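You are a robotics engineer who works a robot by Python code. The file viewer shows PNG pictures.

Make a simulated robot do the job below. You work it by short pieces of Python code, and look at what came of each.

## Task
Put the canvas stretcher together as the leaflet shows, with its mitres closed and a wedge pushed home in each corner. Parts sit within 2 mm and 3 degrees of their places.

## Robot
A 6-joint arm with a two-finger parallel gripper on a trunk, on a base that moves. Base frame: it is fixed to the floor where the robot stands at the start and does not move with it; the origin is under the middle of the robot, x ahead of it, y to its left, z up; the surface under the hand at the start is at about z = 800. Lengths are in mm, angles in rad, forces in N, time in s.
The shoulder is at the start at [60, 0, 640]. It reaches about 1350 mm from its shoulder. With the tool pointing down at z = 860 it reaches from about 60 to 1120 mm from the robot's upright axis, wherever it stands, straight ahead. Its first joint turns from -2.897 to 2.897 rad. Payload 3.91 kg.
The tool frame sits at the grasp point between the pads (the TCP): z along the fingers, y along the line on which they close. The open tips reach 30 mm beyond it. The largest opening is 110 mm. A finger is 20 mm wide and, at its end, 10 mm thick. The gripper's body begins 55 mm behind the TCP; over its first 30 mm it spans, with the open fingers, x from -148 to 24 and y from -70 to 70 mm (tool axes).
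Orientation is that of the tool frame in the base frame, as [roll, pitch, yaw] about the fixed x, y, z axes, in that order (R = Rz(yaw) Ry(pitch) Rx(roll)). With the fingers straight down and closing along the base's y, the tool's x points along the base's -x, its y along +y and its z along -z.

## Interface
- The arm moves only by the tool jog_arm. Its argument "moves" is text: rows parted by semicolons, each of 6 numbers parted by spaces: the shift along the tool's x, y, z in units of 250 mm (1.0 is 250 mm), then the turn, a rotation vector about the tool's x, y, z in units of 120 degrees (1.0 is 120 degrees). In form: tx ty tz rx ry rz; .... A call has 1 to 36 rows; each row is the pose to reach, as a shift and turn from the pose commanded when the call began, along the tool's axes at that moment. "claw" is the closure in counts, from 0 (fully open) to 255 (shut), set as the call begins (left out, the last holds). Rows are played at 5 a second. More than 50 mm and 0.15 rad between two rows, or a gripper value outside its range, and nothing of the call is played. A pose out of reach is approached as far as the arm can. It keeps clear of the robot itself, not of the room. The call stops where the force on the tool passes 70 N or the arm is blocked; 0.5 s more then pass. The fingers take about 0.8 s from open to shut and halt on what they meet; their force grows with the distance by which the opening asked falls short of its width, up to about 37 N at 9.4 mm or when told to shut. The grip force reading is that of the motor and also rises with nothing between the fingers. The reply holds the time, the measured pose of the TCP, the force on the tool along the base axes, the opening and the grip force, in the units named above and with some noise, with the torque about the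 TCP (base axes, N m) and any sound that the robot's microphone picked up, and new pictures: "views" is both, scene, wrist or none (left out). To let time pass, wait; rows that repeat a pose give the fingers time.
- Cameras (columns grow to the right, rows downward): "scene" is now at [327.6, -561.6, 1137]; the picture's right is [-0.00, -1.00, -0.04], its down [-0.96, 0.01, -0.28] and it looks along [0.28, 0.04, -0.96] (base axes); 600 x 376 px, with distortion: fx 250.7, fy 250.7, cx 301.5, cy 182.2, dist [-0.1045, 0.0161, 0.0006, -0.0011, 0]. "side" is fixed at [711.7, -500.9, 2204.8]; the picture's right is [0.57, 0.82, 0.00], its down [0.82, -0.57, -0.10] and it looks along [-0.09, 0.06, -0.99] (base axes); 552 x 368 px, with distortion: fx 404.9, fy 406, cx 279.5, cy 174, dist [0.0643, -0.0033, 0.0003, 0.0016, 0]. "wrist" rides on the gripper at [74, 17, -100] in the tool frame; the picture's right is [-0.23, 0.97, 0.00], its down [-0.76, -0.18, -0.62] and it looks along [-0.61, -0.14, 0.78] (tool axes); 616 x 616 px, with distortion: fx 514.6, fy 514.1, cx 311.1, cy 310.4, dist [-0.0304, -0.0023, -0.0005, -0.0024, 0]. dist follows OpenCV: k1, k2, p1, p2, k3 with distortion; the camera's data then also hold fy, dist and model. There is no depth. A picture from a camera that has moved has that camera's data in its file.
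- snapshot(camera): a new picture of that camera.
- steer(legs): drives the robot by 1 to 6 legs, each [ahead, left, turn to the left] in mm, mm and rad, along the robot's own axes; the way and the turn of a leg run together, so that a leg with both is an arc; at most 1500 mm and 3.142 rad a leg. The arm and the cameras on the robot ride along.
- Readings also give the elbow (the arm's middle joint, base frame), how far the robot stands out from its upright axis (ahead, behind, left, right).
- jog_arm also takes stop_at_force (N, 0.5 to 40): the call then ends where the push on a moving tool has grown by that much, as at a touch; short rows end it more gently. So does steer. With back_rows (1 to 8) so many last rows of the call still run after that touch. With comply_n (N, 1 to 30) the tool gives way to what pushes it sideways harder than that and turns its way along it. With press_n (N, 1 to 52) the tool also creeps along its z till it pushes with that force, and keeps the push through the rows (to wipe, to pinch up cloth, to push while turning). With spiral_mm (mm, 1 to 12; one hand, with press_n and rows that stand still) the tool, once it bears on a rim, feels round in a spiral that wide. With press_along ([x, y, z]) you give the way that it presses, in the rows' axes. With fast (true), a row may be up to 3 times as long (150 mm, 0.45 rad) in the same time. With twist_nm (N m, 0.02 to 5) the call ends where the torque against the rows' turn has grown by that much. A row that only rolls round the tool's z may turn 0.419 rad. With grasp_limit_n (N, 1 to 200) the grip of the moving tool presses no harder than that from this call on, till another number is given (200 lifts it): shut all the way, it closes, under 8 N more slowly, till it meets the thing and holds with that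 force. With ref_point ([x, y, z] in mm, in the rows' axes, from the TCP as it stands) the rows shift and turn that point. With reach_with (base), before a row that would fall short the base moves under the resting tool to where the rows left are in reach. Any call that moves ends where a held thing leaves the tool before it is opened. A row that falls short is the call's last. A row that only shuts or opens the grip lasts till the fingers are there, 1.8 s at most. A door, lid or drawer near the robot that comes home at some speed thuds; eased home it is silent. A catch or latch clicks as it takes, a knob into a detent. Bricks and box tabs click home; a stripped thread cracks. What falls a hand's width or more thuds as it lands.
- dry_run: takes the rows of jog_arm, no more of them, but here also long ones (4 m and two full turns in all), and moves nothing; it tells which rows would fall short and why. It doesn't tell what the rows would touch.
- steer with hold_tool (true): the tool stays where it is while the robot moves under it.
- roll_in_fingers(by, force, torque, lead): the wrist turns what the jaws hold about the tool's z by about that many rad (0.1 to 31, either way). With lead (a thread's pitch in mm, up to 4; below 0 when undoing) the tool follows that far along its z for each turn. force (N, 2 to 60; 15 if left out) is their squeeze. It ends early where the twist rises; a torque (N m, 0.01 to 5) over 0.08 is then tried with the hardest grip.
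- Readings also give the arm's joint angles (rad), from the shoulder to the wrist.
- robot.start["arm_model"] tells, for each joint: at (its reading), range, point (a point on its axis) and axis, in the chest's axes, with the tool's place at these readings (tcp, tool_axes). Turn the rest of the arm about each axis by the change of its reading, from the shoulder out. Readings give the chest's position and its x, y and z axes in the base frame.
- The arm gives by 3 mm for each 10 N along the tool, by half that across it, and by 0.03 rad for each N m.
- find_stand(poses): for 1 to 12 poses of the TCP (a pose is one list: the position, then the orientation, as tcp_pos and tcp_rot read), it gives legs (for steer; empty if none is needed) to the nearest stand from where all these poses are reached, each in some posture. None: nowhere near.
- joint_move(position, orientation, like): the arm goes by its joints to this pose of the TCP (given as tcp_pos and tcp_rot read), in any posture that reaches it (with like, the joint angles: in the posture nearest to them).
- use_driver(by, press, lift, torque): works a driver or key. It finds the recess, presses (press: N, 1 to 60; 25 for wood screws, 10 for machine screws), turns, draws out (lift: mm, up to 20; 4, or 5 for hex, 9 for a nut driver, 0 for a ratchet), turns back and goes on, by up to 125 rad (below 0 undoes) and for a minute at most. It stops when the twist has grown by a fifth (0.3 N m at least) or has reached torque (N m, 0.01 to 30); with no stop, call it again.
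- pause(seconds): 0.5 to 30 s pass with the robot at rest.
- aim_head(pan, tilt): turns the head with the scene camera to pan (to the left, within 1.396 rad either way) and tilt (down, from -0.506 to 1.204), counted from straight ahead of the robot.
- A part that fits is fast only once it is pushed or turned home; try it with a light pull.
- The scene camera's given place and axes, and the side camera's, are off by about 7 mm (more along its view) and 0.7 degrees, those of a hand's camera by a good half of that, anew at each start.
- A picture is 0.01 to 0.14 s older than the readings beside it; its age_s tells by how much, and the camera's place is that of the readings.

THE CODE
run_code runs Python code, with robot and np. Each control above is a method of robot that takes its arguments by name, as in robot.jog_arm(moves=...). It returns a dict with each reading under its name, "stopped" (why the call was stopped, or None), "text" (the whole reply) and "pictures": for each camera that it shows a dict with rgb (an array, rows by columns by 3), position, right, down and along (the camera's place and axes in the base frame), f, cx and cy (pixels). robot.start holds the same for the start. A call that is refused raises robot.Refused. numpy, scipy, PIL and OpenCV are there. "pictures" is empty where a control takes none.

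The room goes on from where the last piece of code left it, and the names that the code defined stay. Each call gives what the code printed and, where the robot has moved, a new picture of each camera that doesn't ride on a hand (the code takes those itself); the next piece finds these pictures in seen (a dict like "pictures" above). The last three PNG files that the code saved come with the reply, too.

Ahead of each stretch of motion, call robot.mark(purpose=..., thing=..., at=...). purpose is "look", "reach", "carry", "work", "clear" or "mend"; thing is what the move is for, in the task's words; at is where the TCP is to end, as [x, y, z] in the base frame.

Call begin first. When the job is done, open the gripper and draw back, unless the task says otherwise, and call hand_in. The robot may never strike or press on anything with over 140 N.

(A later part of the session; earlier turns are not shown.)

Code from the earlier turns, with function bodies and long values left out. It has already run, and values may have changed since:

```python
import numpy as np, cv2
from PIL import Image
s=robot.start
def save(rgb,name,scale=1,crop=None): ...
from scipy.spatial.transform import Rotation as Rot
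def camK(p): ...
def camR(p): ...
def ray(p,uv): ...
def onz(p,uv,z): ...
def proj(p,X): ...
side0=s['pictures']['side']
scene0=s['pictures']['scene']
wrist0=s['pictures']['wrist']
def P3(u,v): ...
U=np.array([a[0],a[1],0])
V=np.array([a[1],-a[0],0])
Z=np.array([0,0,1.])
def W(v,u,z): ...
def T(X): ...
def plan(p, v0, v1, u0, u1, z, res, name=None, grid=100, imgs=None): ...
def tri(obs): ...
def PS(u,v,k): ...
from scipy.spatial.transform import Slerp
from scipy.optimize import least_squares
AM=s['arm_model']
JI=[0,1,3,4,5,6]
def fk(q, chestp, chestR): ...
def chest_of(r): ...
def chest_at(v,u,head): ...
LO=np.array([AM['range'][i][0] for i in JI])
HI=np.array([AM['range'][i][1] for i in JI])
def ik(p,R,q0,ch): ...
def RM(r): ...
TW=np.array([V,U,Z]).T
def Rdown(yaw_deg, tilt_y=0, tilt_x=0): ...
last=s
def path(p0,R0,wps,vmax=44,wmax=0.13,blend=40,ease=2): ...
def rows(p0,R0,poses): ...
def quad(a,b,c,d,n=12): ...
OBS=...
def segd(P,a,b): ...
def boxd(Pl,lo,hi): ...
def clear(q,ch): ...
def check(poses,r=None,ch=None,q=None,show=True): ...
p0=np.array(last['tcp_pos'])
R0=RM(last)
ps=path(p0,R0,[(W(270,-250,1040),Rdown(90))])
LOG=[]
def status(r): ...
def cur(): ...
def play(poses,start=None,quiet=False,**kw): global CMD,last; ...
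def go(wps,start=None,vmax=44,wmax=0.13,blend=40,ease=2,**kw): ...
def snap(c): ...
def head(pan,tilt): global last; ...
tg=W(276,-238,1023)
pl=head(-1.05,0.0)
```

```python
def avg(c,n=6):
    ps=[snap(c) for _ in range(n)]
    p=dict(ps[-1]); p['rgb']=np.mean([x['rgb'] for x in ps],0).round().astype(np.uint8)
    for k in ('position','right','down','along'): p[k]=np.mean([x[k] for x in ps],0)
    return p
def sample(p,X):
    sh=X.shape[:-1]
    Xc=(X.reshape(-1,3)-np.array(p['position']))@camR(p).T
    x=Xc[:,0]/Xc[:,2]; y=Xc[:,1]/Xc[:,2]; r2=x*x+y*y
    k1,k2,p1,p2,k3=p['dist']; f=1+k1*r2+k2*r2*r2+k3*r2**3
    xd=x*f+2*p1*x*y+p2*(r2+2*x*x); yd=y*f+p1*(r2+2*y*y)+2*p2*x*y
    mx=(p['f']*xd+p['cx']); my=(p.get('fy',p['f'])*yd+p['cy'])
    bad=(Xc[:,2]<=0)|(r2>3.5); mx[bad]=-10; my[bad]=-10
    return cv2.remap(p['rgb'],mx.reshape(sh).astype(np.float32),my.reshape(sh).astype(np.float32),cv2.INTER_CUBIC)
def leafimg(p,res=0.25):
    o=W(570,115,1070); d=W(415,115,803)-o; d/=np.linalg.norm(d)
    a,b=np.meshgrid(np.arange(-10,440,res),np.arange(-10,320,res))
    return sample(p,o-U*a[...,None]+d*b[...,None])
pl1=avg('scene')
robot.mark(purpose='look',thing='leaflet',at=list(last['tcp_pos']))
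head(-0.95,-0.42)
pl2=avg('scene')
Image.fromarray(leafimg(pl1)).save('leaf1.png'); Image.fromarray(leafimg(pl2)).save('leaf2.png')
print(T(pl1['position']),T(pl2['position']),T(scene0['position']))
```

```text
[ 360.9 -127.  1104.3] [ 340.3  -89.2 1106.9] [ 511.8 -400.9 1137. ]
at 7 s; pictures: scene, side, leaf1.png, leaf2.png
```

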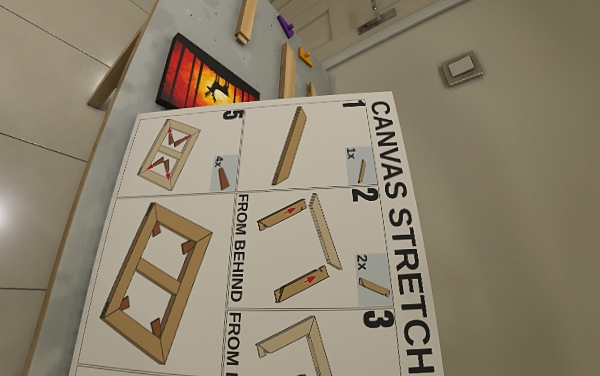

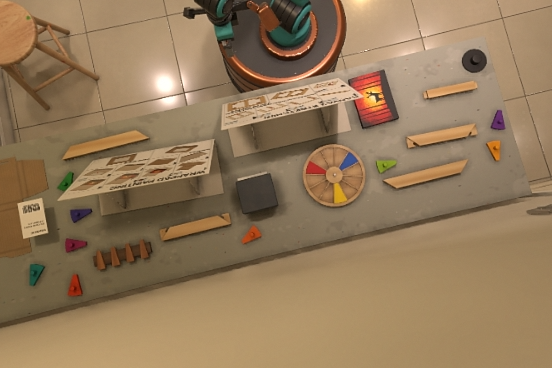

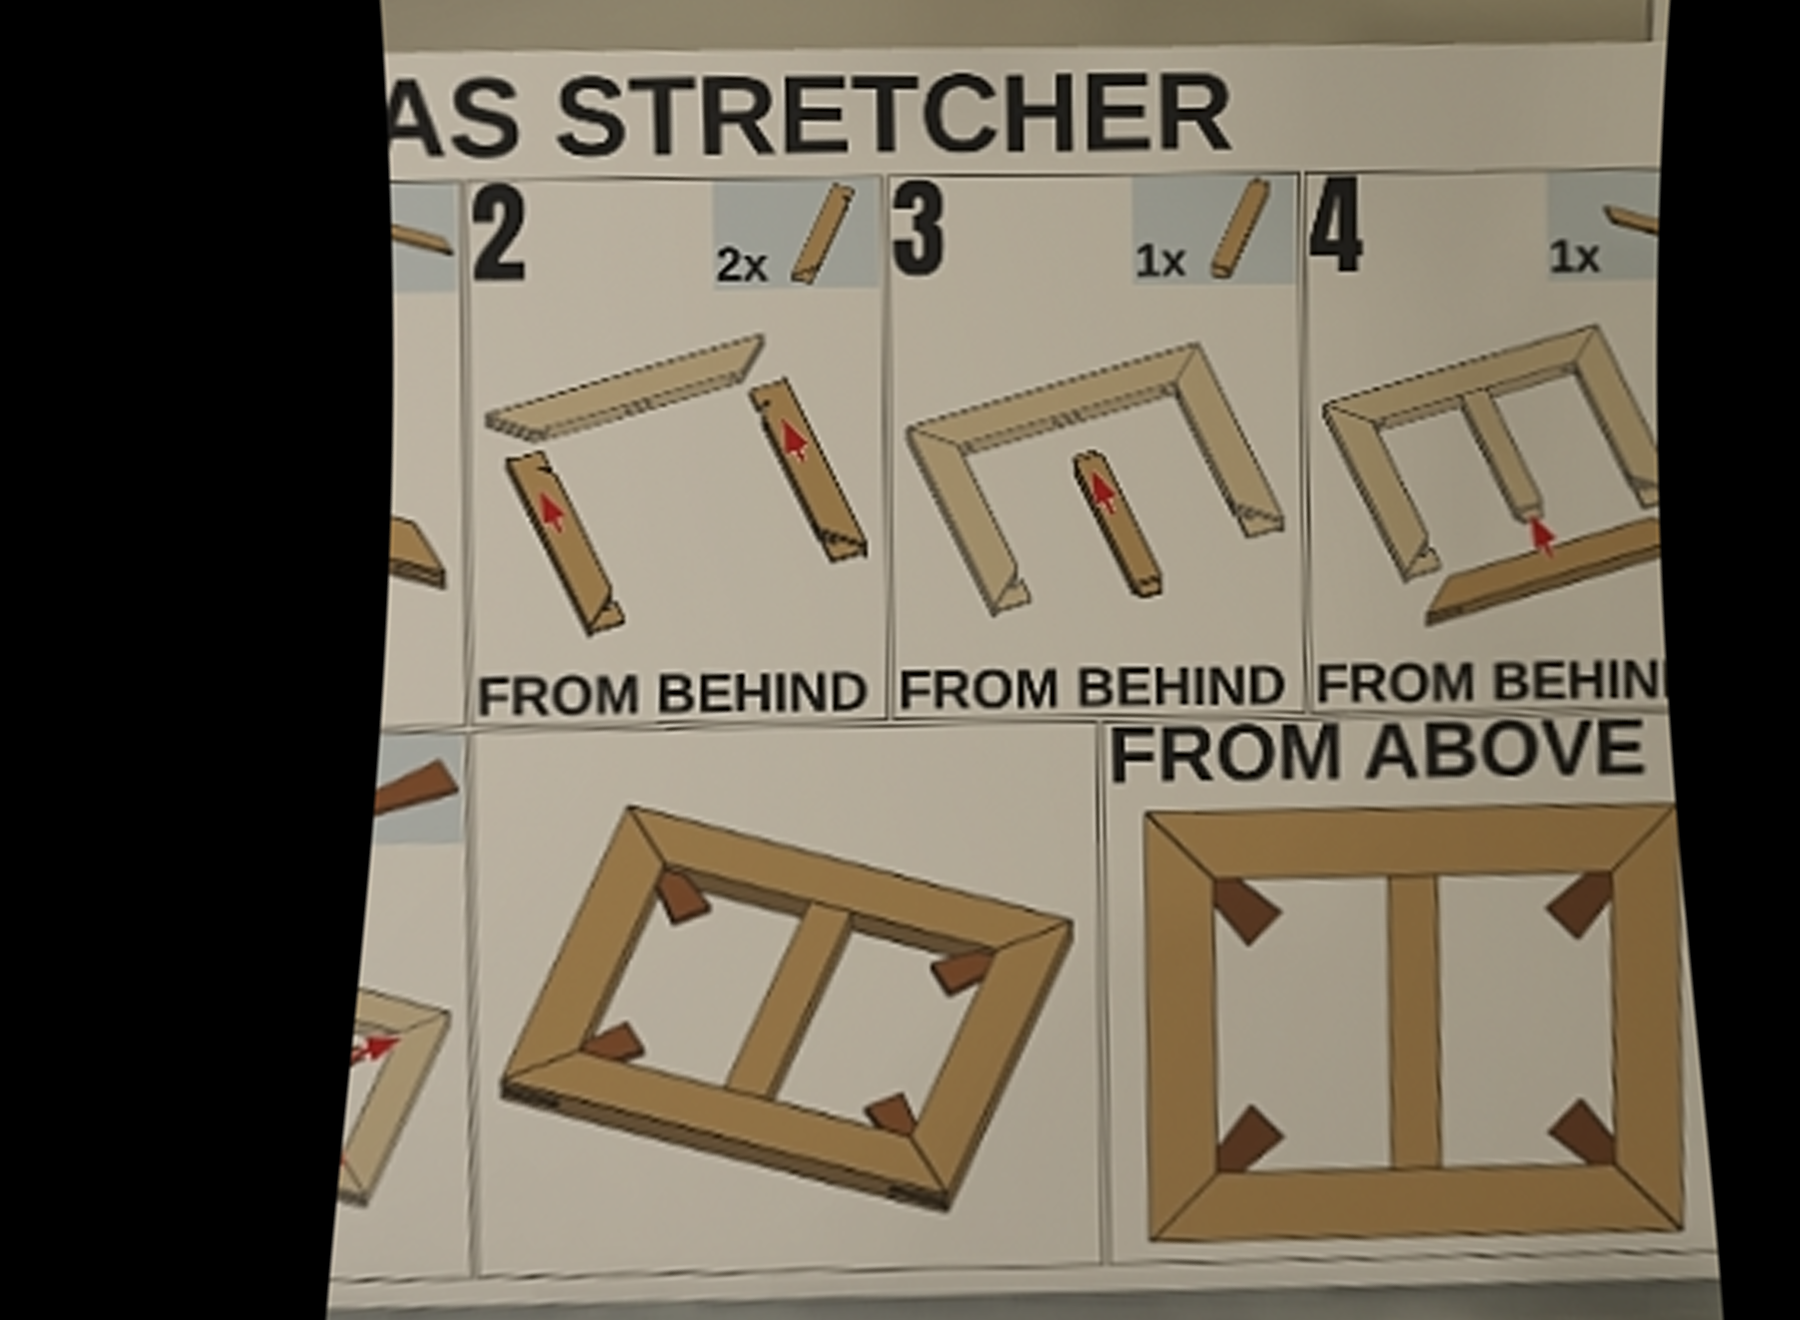

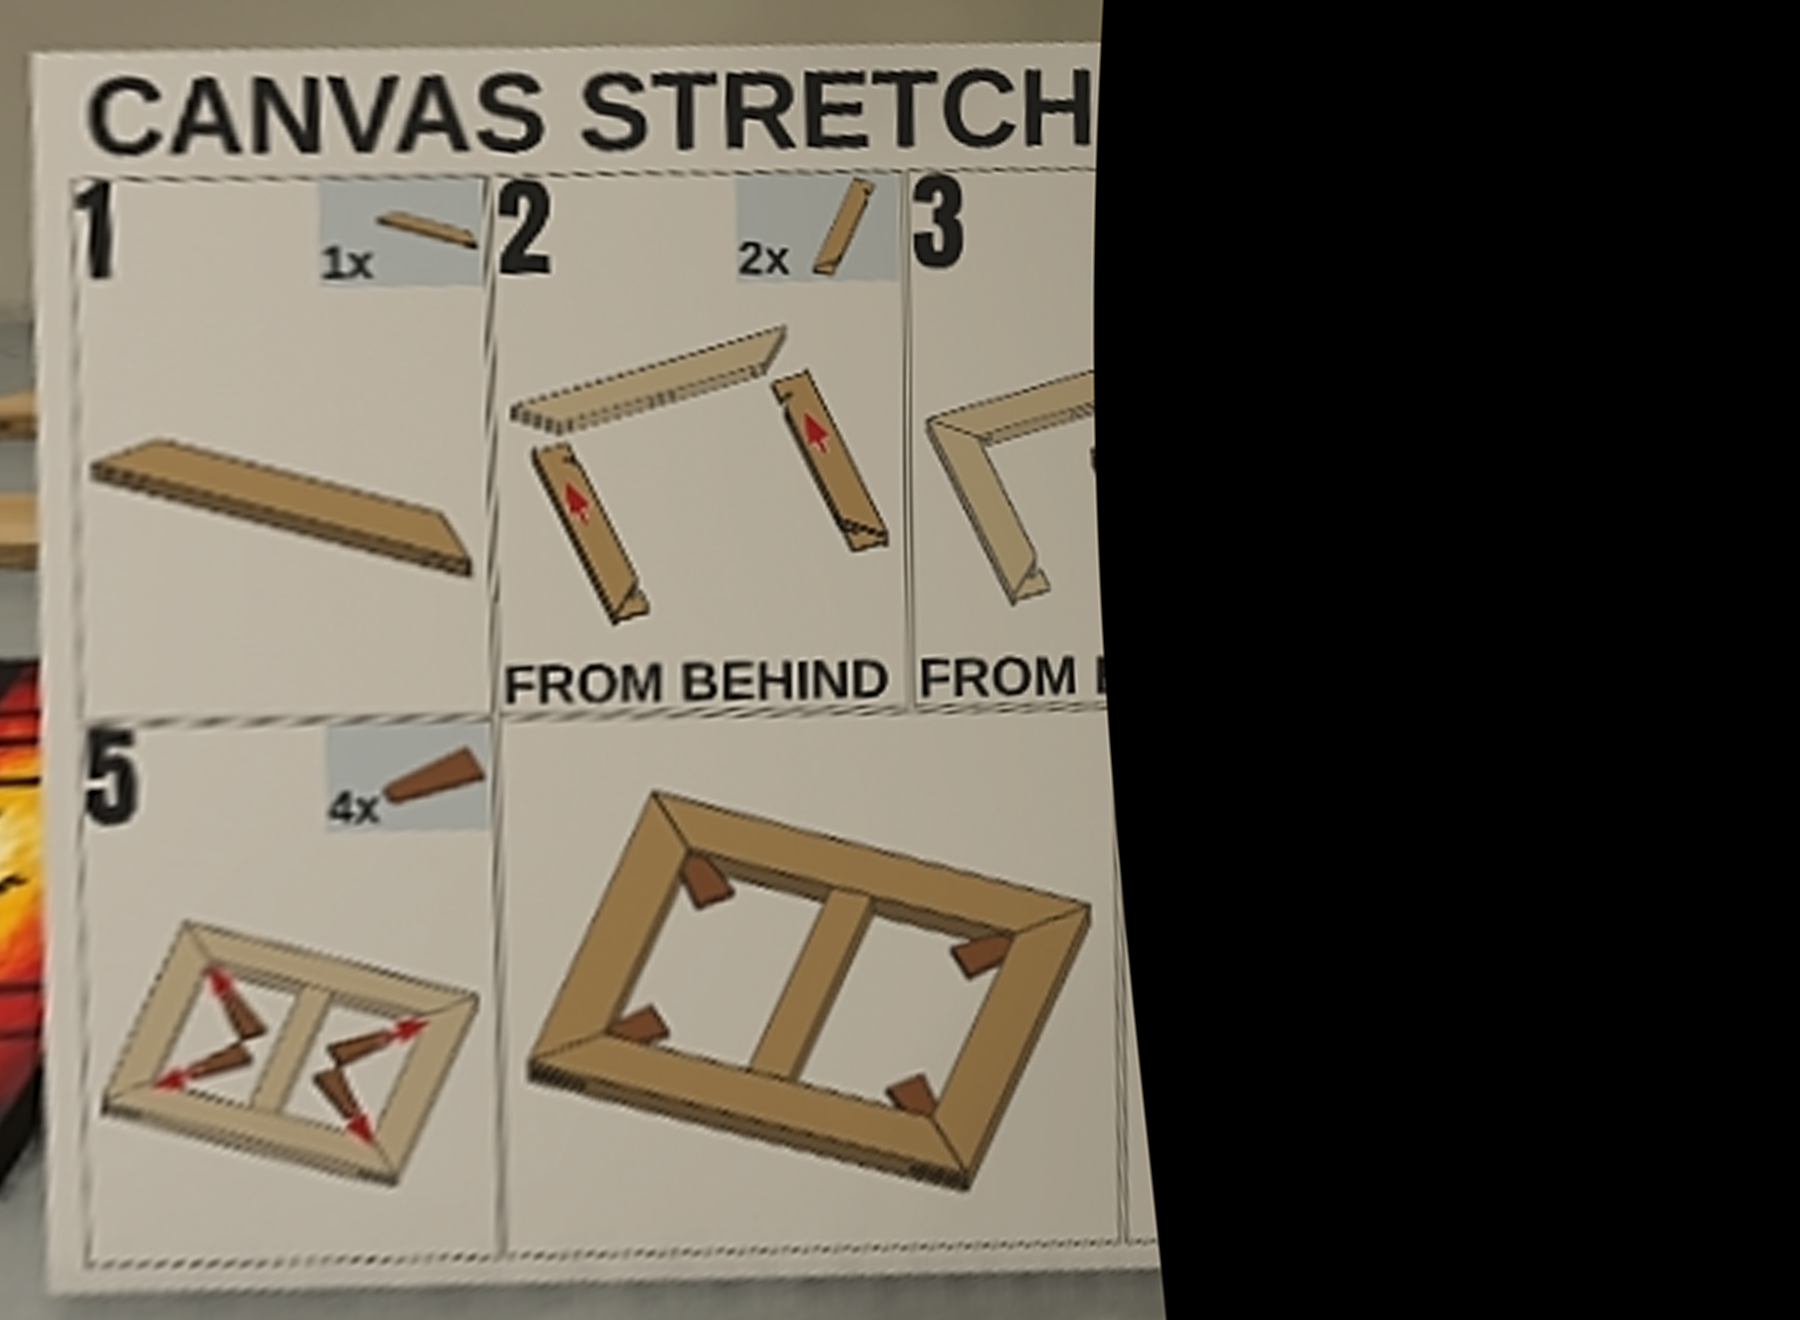

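```python
def onplane(p,uv,axis,val):
    d=ray(p,uv); o=np.array(p['position'],float); t=(val-o@axis)/(d@axis); return o+d*t[:,None]
print('leg in wrist0',[T(onplane(wrist0,[PS(470,5,1.5),PS(467,80,1.5),PS(503,5,1.5),PS(527,88,1.5)],V,v)) for v in (420,450)])
print('leg foot',T(onz(wrist0,[PS(467,80,1.5),PS(527,88,1.5)],0)))
print('edge',T(onz(wrist0,[PS(100,45,1.5),PS(500,98,1.5),PS(900,160,1.5)],800)))
print('left leg',[T(onplane(pl2,[(88,104),(100,110),(140,35)],V,v)) for v in (420,450)],T(onz(pl2,[(88,104),(100,110)],0)))
for z in (1290,1310):
    a=onz(side0,[PS(372,52,3),PS(455,125,3),PS(415,5,3),PS(500,80,3)],z); print(T(a),np.linalg.norm(a[0]-a[1]),np.linalg.norm(a[2]-a[3]))
print('wrist centre',T(fk(s['joint angles'],*chest_of(s))[2][4]))
for z in (350,450,550):
    a=onz(side0,[PS(648,70,3),PS(1038,70,3),PS(843,262,3)],z); print(z,T(a),np.linalg.norm(a[0]-a[1]))
sd=avg('side',10)
save(sd['rgb'],'a.png',5,(150,0,400,130))
save(pl2['rgb'],'b.png',3)
side1=sd
plan(sd,380,1020,100,680,818,0.5,'c.png',grid=50);
```

```text
leg in wrist0 [array([[ 420. , -446.7,  341.5],
       [ 420. , -449.8,  666.7],
       [ 420. , -412.9,  301.8],
       [ 420. , -411.2,  661.2]]), array([[ 450. , -441.2,  105.2],
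       [ 450. , -445.3,  520.6],
       [ 450. , -398.1,   54.4],
       [ 450. , -395.9,  513.6]])]
leg foot [[ 556.9 -429.2    0. ]
 [ 554.4 -342.8    0. ]]
edge [[ 402.  -622.5  800. ]
 [ 398.1 -437.4  800. ]
 [ 394.8 -233.8  800. ]]
left leg [array([[420. , 600.8, -48.2],
       [420. , 339.7, 387.3],
       [420. , 572.4, 474.4]]), array([[ 450. ,  860.5, -483. ],
       [ 450. ,  501.2,  116.5],
       [ 450. ,  821.5,  236.3]])] [[416.7 572.    0. ]
 [462.9 570.6   0. ]]
[[ 315.1 -452.4 1290. ]
 [ 385.3 -402.1 1290. ]
 [ 285.2 -412.5 1290. ]
 [ 357.7 -360.9 1290. ]] 86.39843672634308 88.95221986001836
[[ 326.7 -446.9 1310. ]
 [ 395.4 -397.7 1310. ]
 [ 297.5 -407.9 1310. ]
 [ 368.4 -357.5 1310. ]] 84.50953343105802 87.00748396452161
wrist centre [ 382.9 -453.3 1300.9]
350 [[-109.9 -293.   350. ]
 [  29.7  307.4  350. ]
 [ 260.3  -61.8  350. ]] 616.3868384507372
450 [[ -58.4 -288.1  450. ]
 [  73.7  279.9  450. ]
 [ 291.9  -69.4  450. ]] 583.1548544928584
550 [[  -6.8 -283.3  550. ]
 [ 117.7  252.4  550. ]
 [ 323.5  -77.   550. ]] 549.9228705349794
at 7 s; pictures: a.png, b.png, c.png
```

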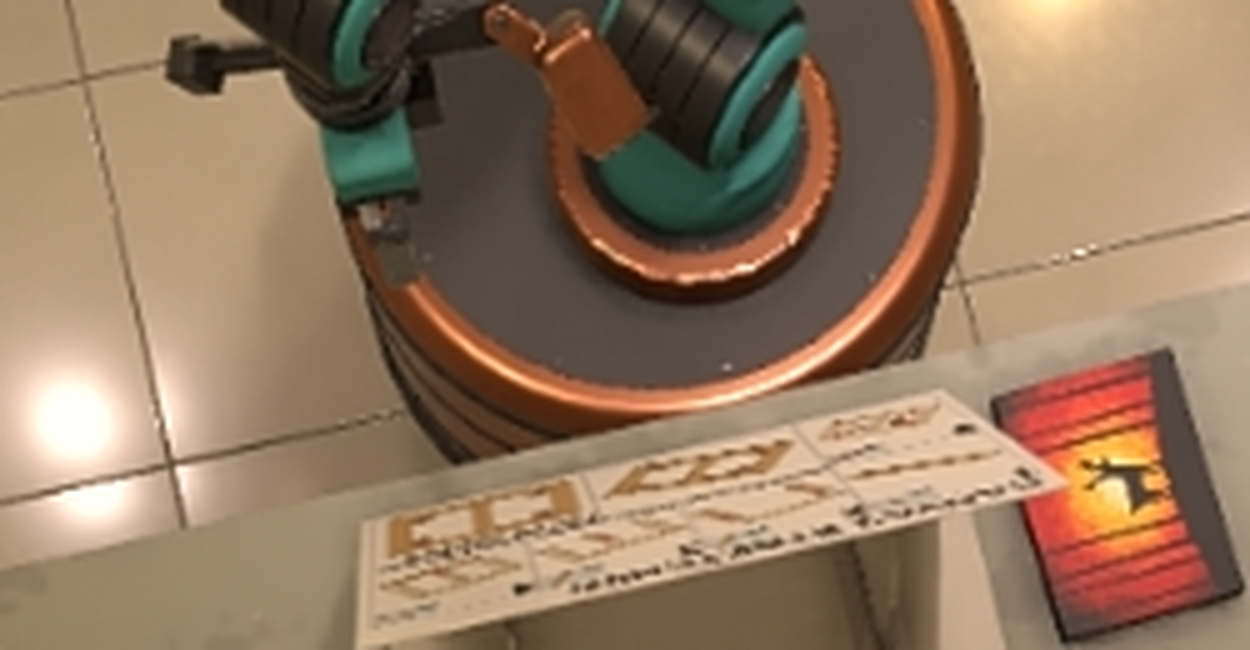

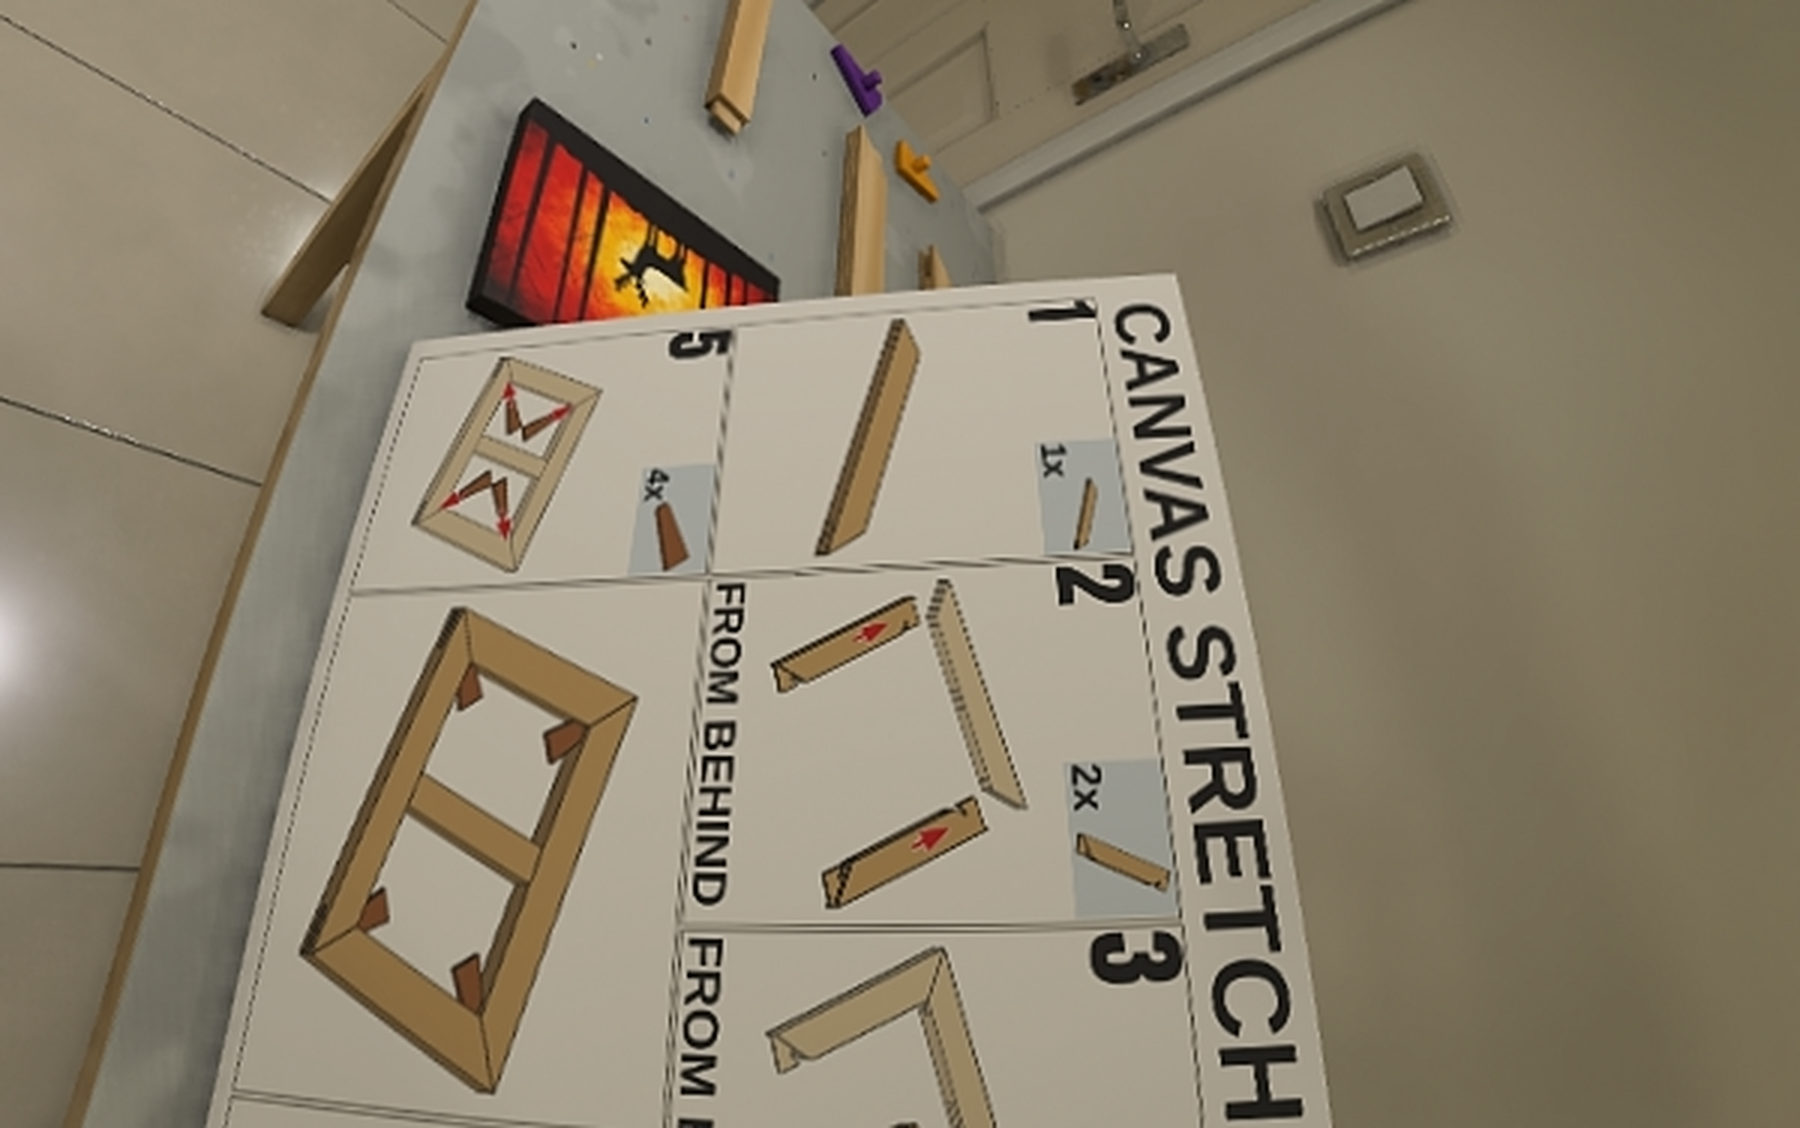

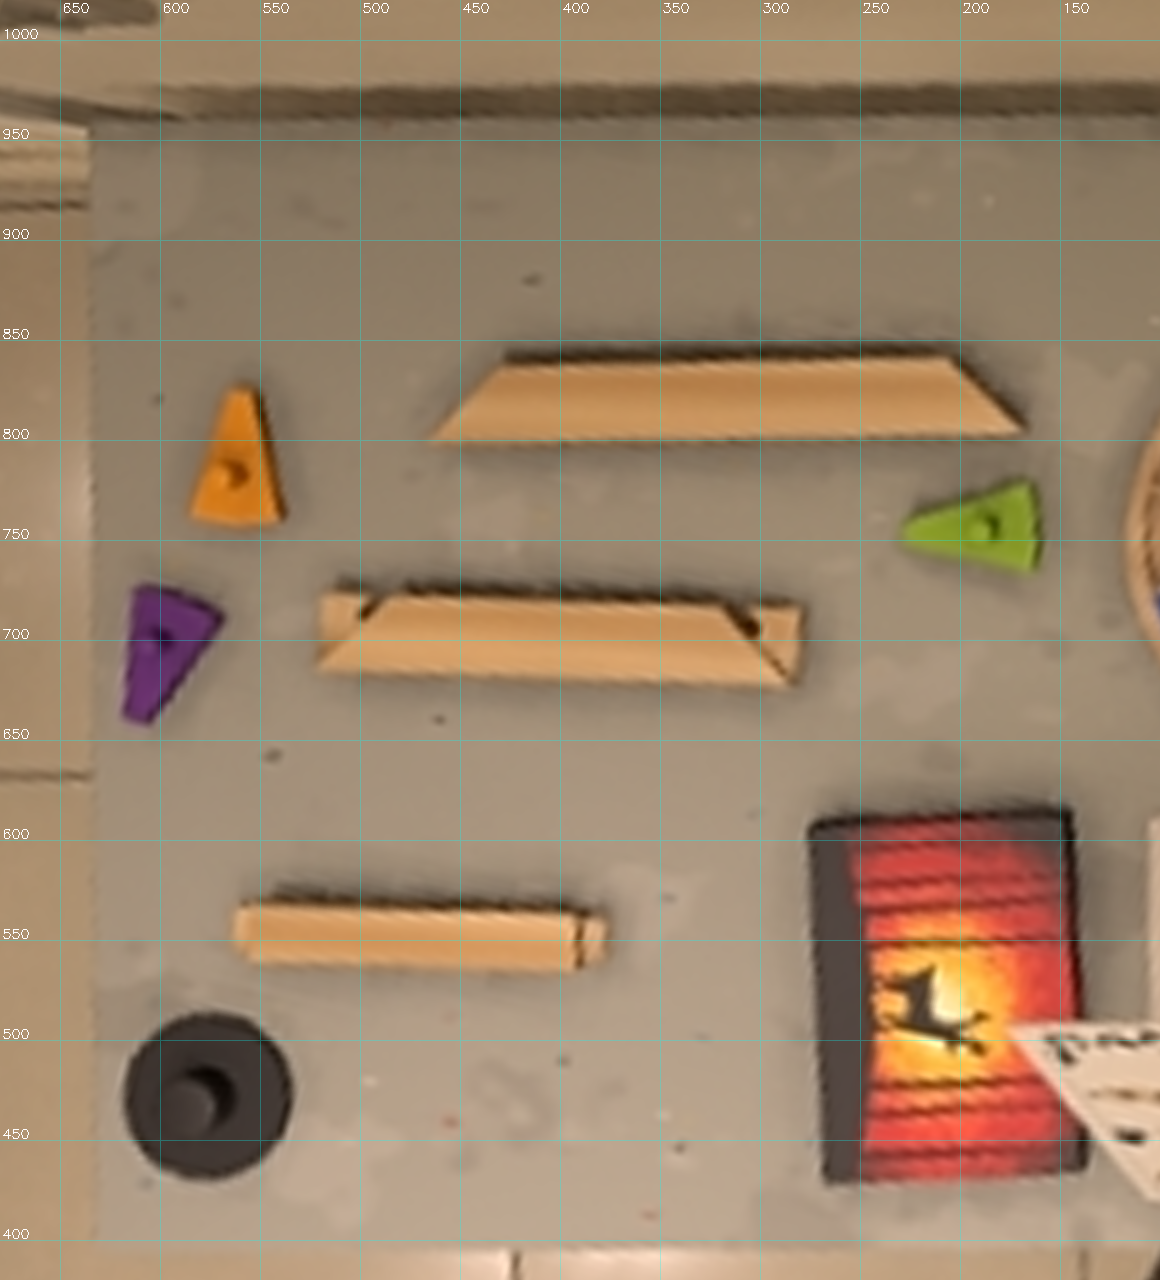

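```python
HEAD_T=np.arctan2(V[1],V[0])
def basepose(r):
    c,Rc=chest_of(r); h=np.arctan2(Rc[1,0],Rc[0,0]); return c[:2]-60*np.array([np.cos(h),np.sin(h)]),h
def leg_to(v,u,hd=None,frm=None):
    b,h=frm or basepose(last); hd=HEAD_T if hd is None else hd
    d=Rot.from_euler('z',-h).as_matrix()[:2,:2]@(W(v,u,0)[:2]-b); th=hd-h
    if abs(th)>1e-3:
        M=np.array([[np.sin(th),-(1-np.cos(th))],[1-np.cos(th),np.sin(th)]])/th; d=np.linalg.solve(M,d)
    return [float(d[0]),float(d[1]),float(th)]
def steer(legs,**kw):
    global last
    r=robot.steer(legs=legs,**kw); last=r; status(r); b,h=basepose(r); print('base',T(np.r_[b,0]),'head %.1f'%np.degrees(h-HEAD_T),r['robot x, y, heading']); return r
def chest_at(v,u,head=None):
    Rz=Rot.from_euler('z',HEAD_T if head is None else head).as_matrix()
    return W(v,u,0)+Rz@np.array([60.,0,639.3]), Rz
robot.mark(purpose='reach',thing='first long bar',at=W(821,316,835).tolist())
head(0,0.2)
r=steer([leg_to(90,250)])
p0,R0=cur()
ps=path(p0,R0,[(W(370,250,1050),Rdown(85)),(W(660,290,1030),Rdown(90))],blend=120)
check(ps)
```

```text
t 10.2 stop: None | tcp [ 259.4  -74.5 1023.3] F [-0.  -0.4  0.5] tq [0.02, -0.0, 0.01] open 110.0 grip 0.1 q [1.25, -0.435, 0.0, 2.032, 0.0, 1.546, -2.442]
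base [ 93.4 249.4   0. ] head -0.3 [176.6, 200.7, -0.387]
n 17 ikerr 0.0 dq 0.19 q [-0.08, -0.14, 0.0, 1.8, 0.0, 1.49, -1.49] {'leaf1': (80, 'cam', 12), 'leaf2': (383, 'fing', 0), 'box': (401, 'fing', 0), 'edge': (191, 'upper', 16), 'wall': (237, 'body', 16)} elbow [ 112.4  248.3 1234.1]
at 10 s; pictures: scene, side
```

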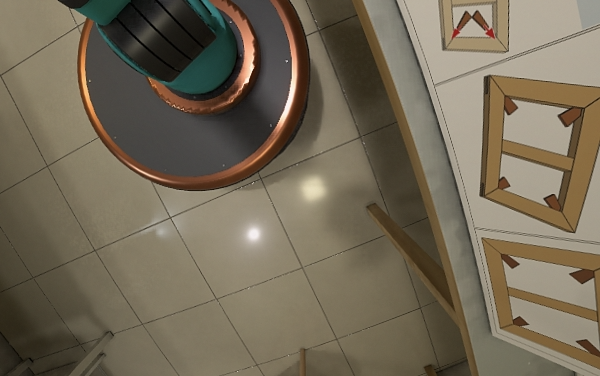

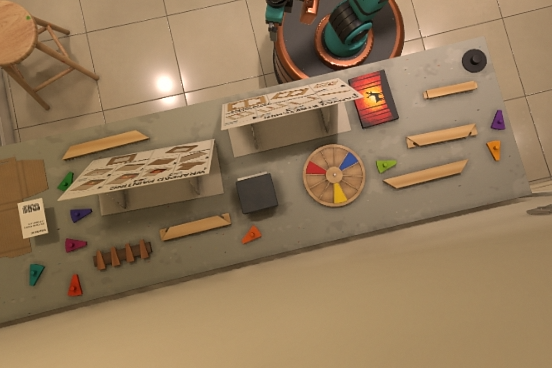

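```python
sc_leg=seen['scene']
print('leg foot',T(onz(sc_leg,[(366,208),(378,205),(303,350),(430,367),(110,333)],0)))
r=play(ps,claw=100)
A_s=avg('scene'); A_w=avg('wrist'); A_r=last
save(A_s['rgb'],'a.png',3); save(A_w['rgb'],'b.png',2)
```

```text
leg foot [[  432.7  -400.6     0. ]
 [  486.9  -407.9     0. ]
 [ -114.8 -1019.8     0. ]
 [  485.5 -1431.6     0. ]
 [-1074.8  -575.7     0. ]]
t 14.2 stop: None | tcp [ 663.   290.4 1030.3] F [-0.6 -0.6 -0.4] tq [0.01, -0.02, 0.03] open 66.5 grip 0.1 q [-0.086, -0.147, 0.0, 1.794, -0.002, 1.489, -1.487]
   > joints allow a turn about the tool's z of: [4.363, -1.396]
at 14 s; pictures: scene, side, a.png, b.png
```

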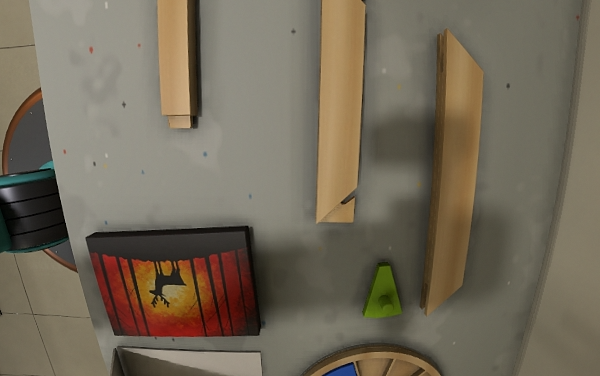

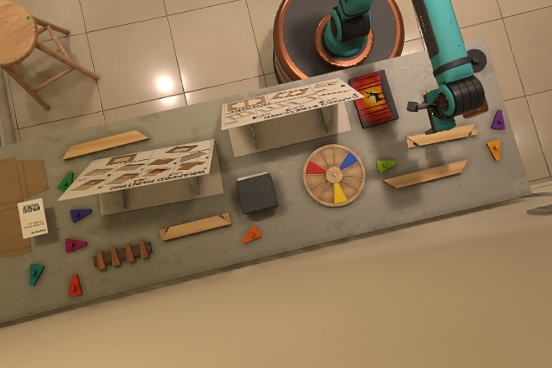

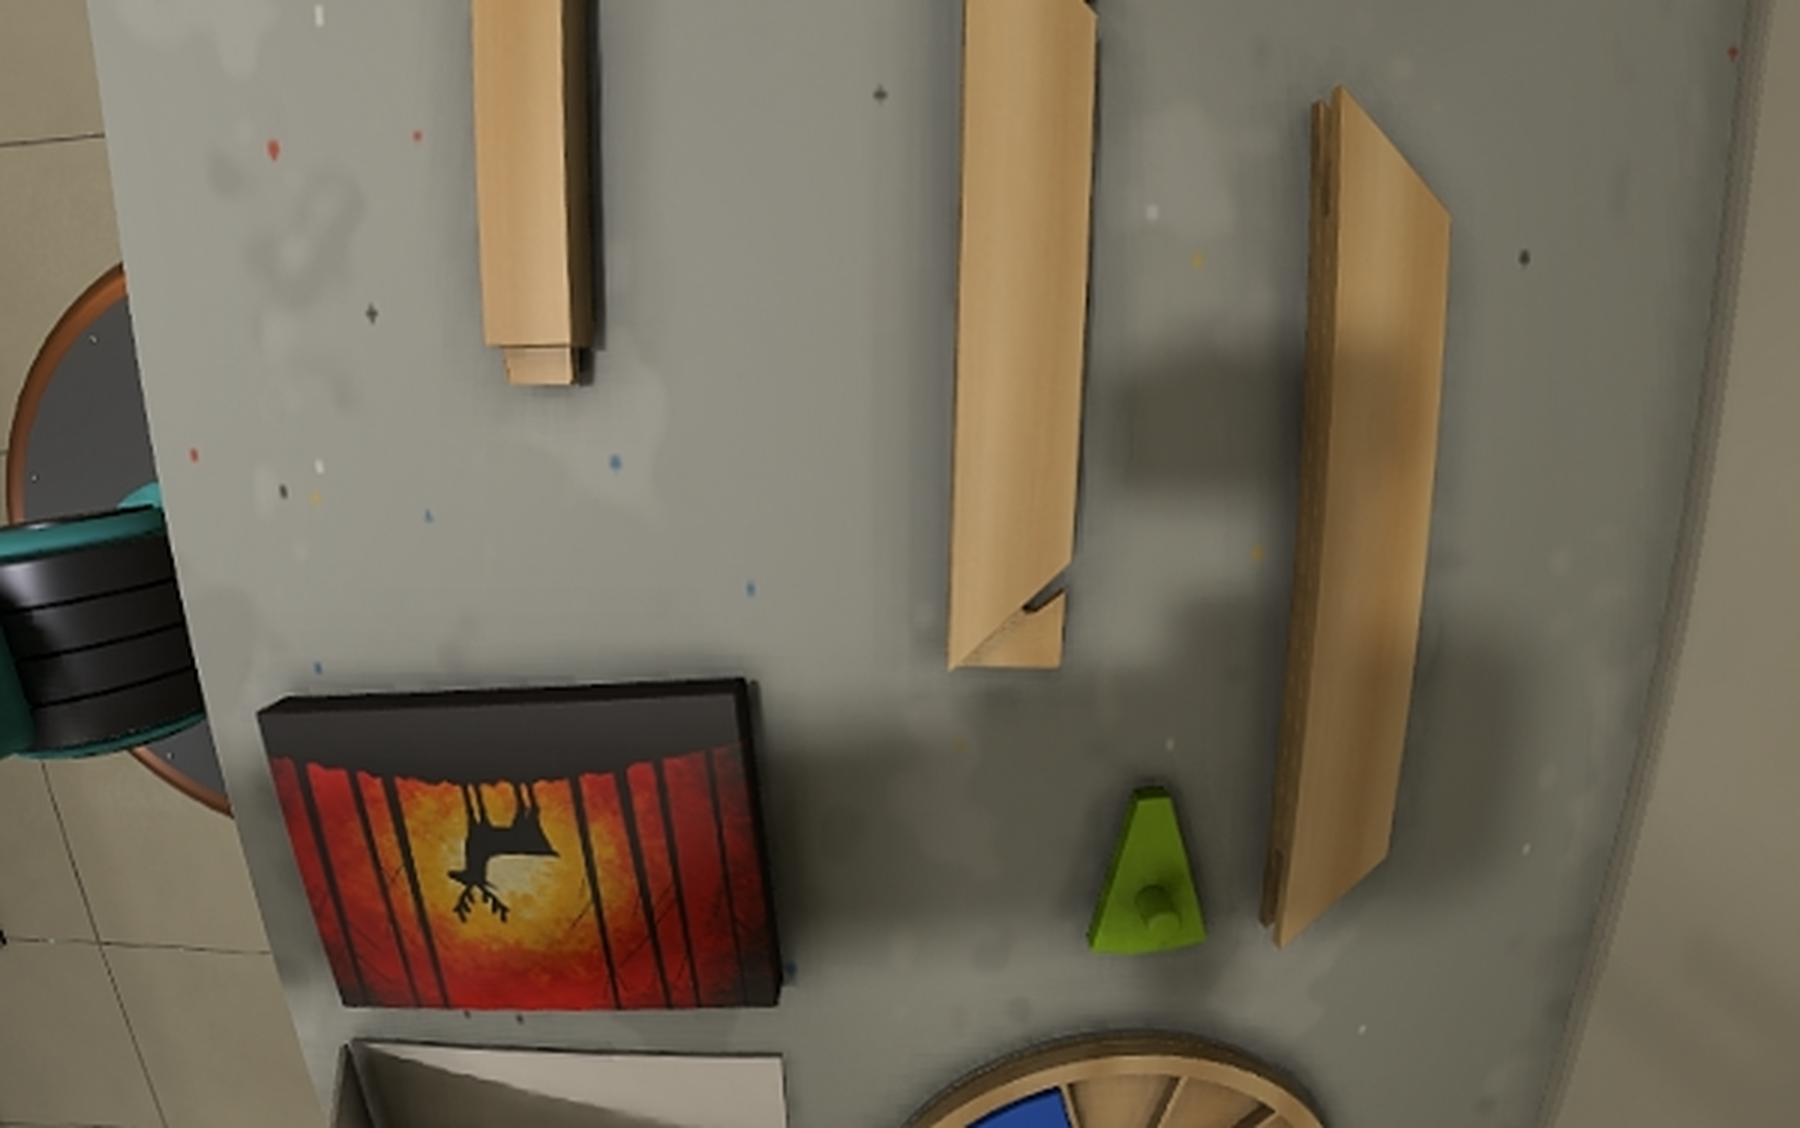

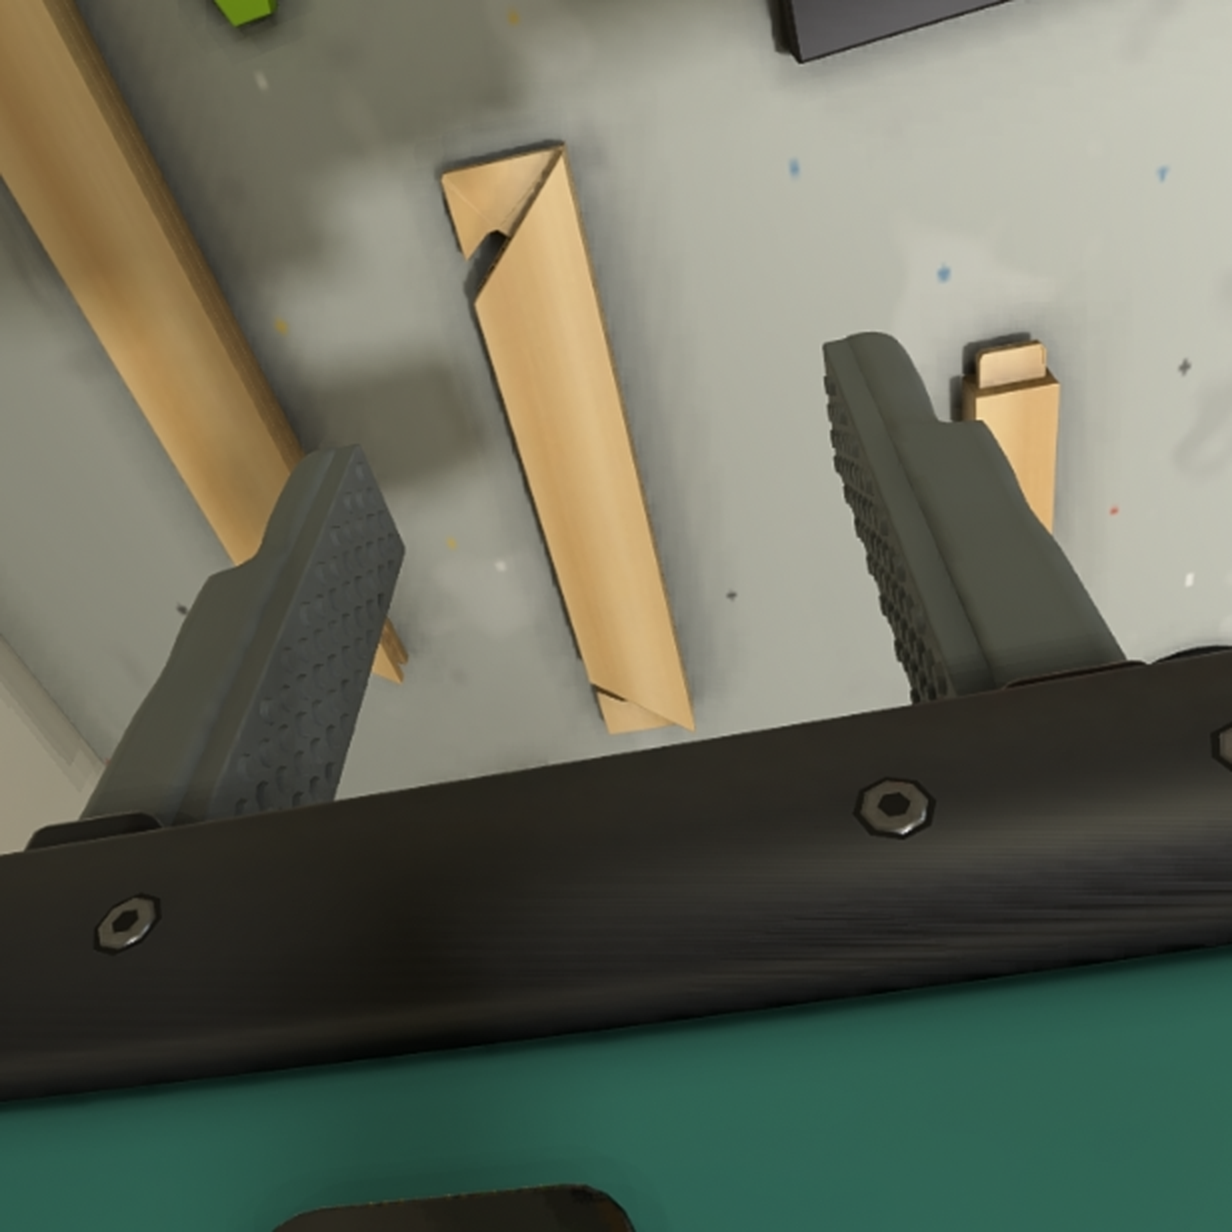

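```python
r=go([(W(820,316,925),Rdown(90))])
B_s=avg('scene'); B_w=avg('wrist'); B_r=last
save(B_s['rgb'],'a.png',3); save(B_w['rgb'],'b.png',2)
```

```text
t 17.0 stop: None | tcp [819.7 318.  923.1] F [-1.2  0.8  0.3] tq [-0.01, 0.03, 0.0] open 66.5 grip 0.1 q [-0.108, 0.131, 0.0, 1.688, -0.002, 1.318, -1.473]
   > joints allow a turn about the tool's z of: [4.363, -1.396]
at 17 s; pictures: scene, side, a.png, b.png
```

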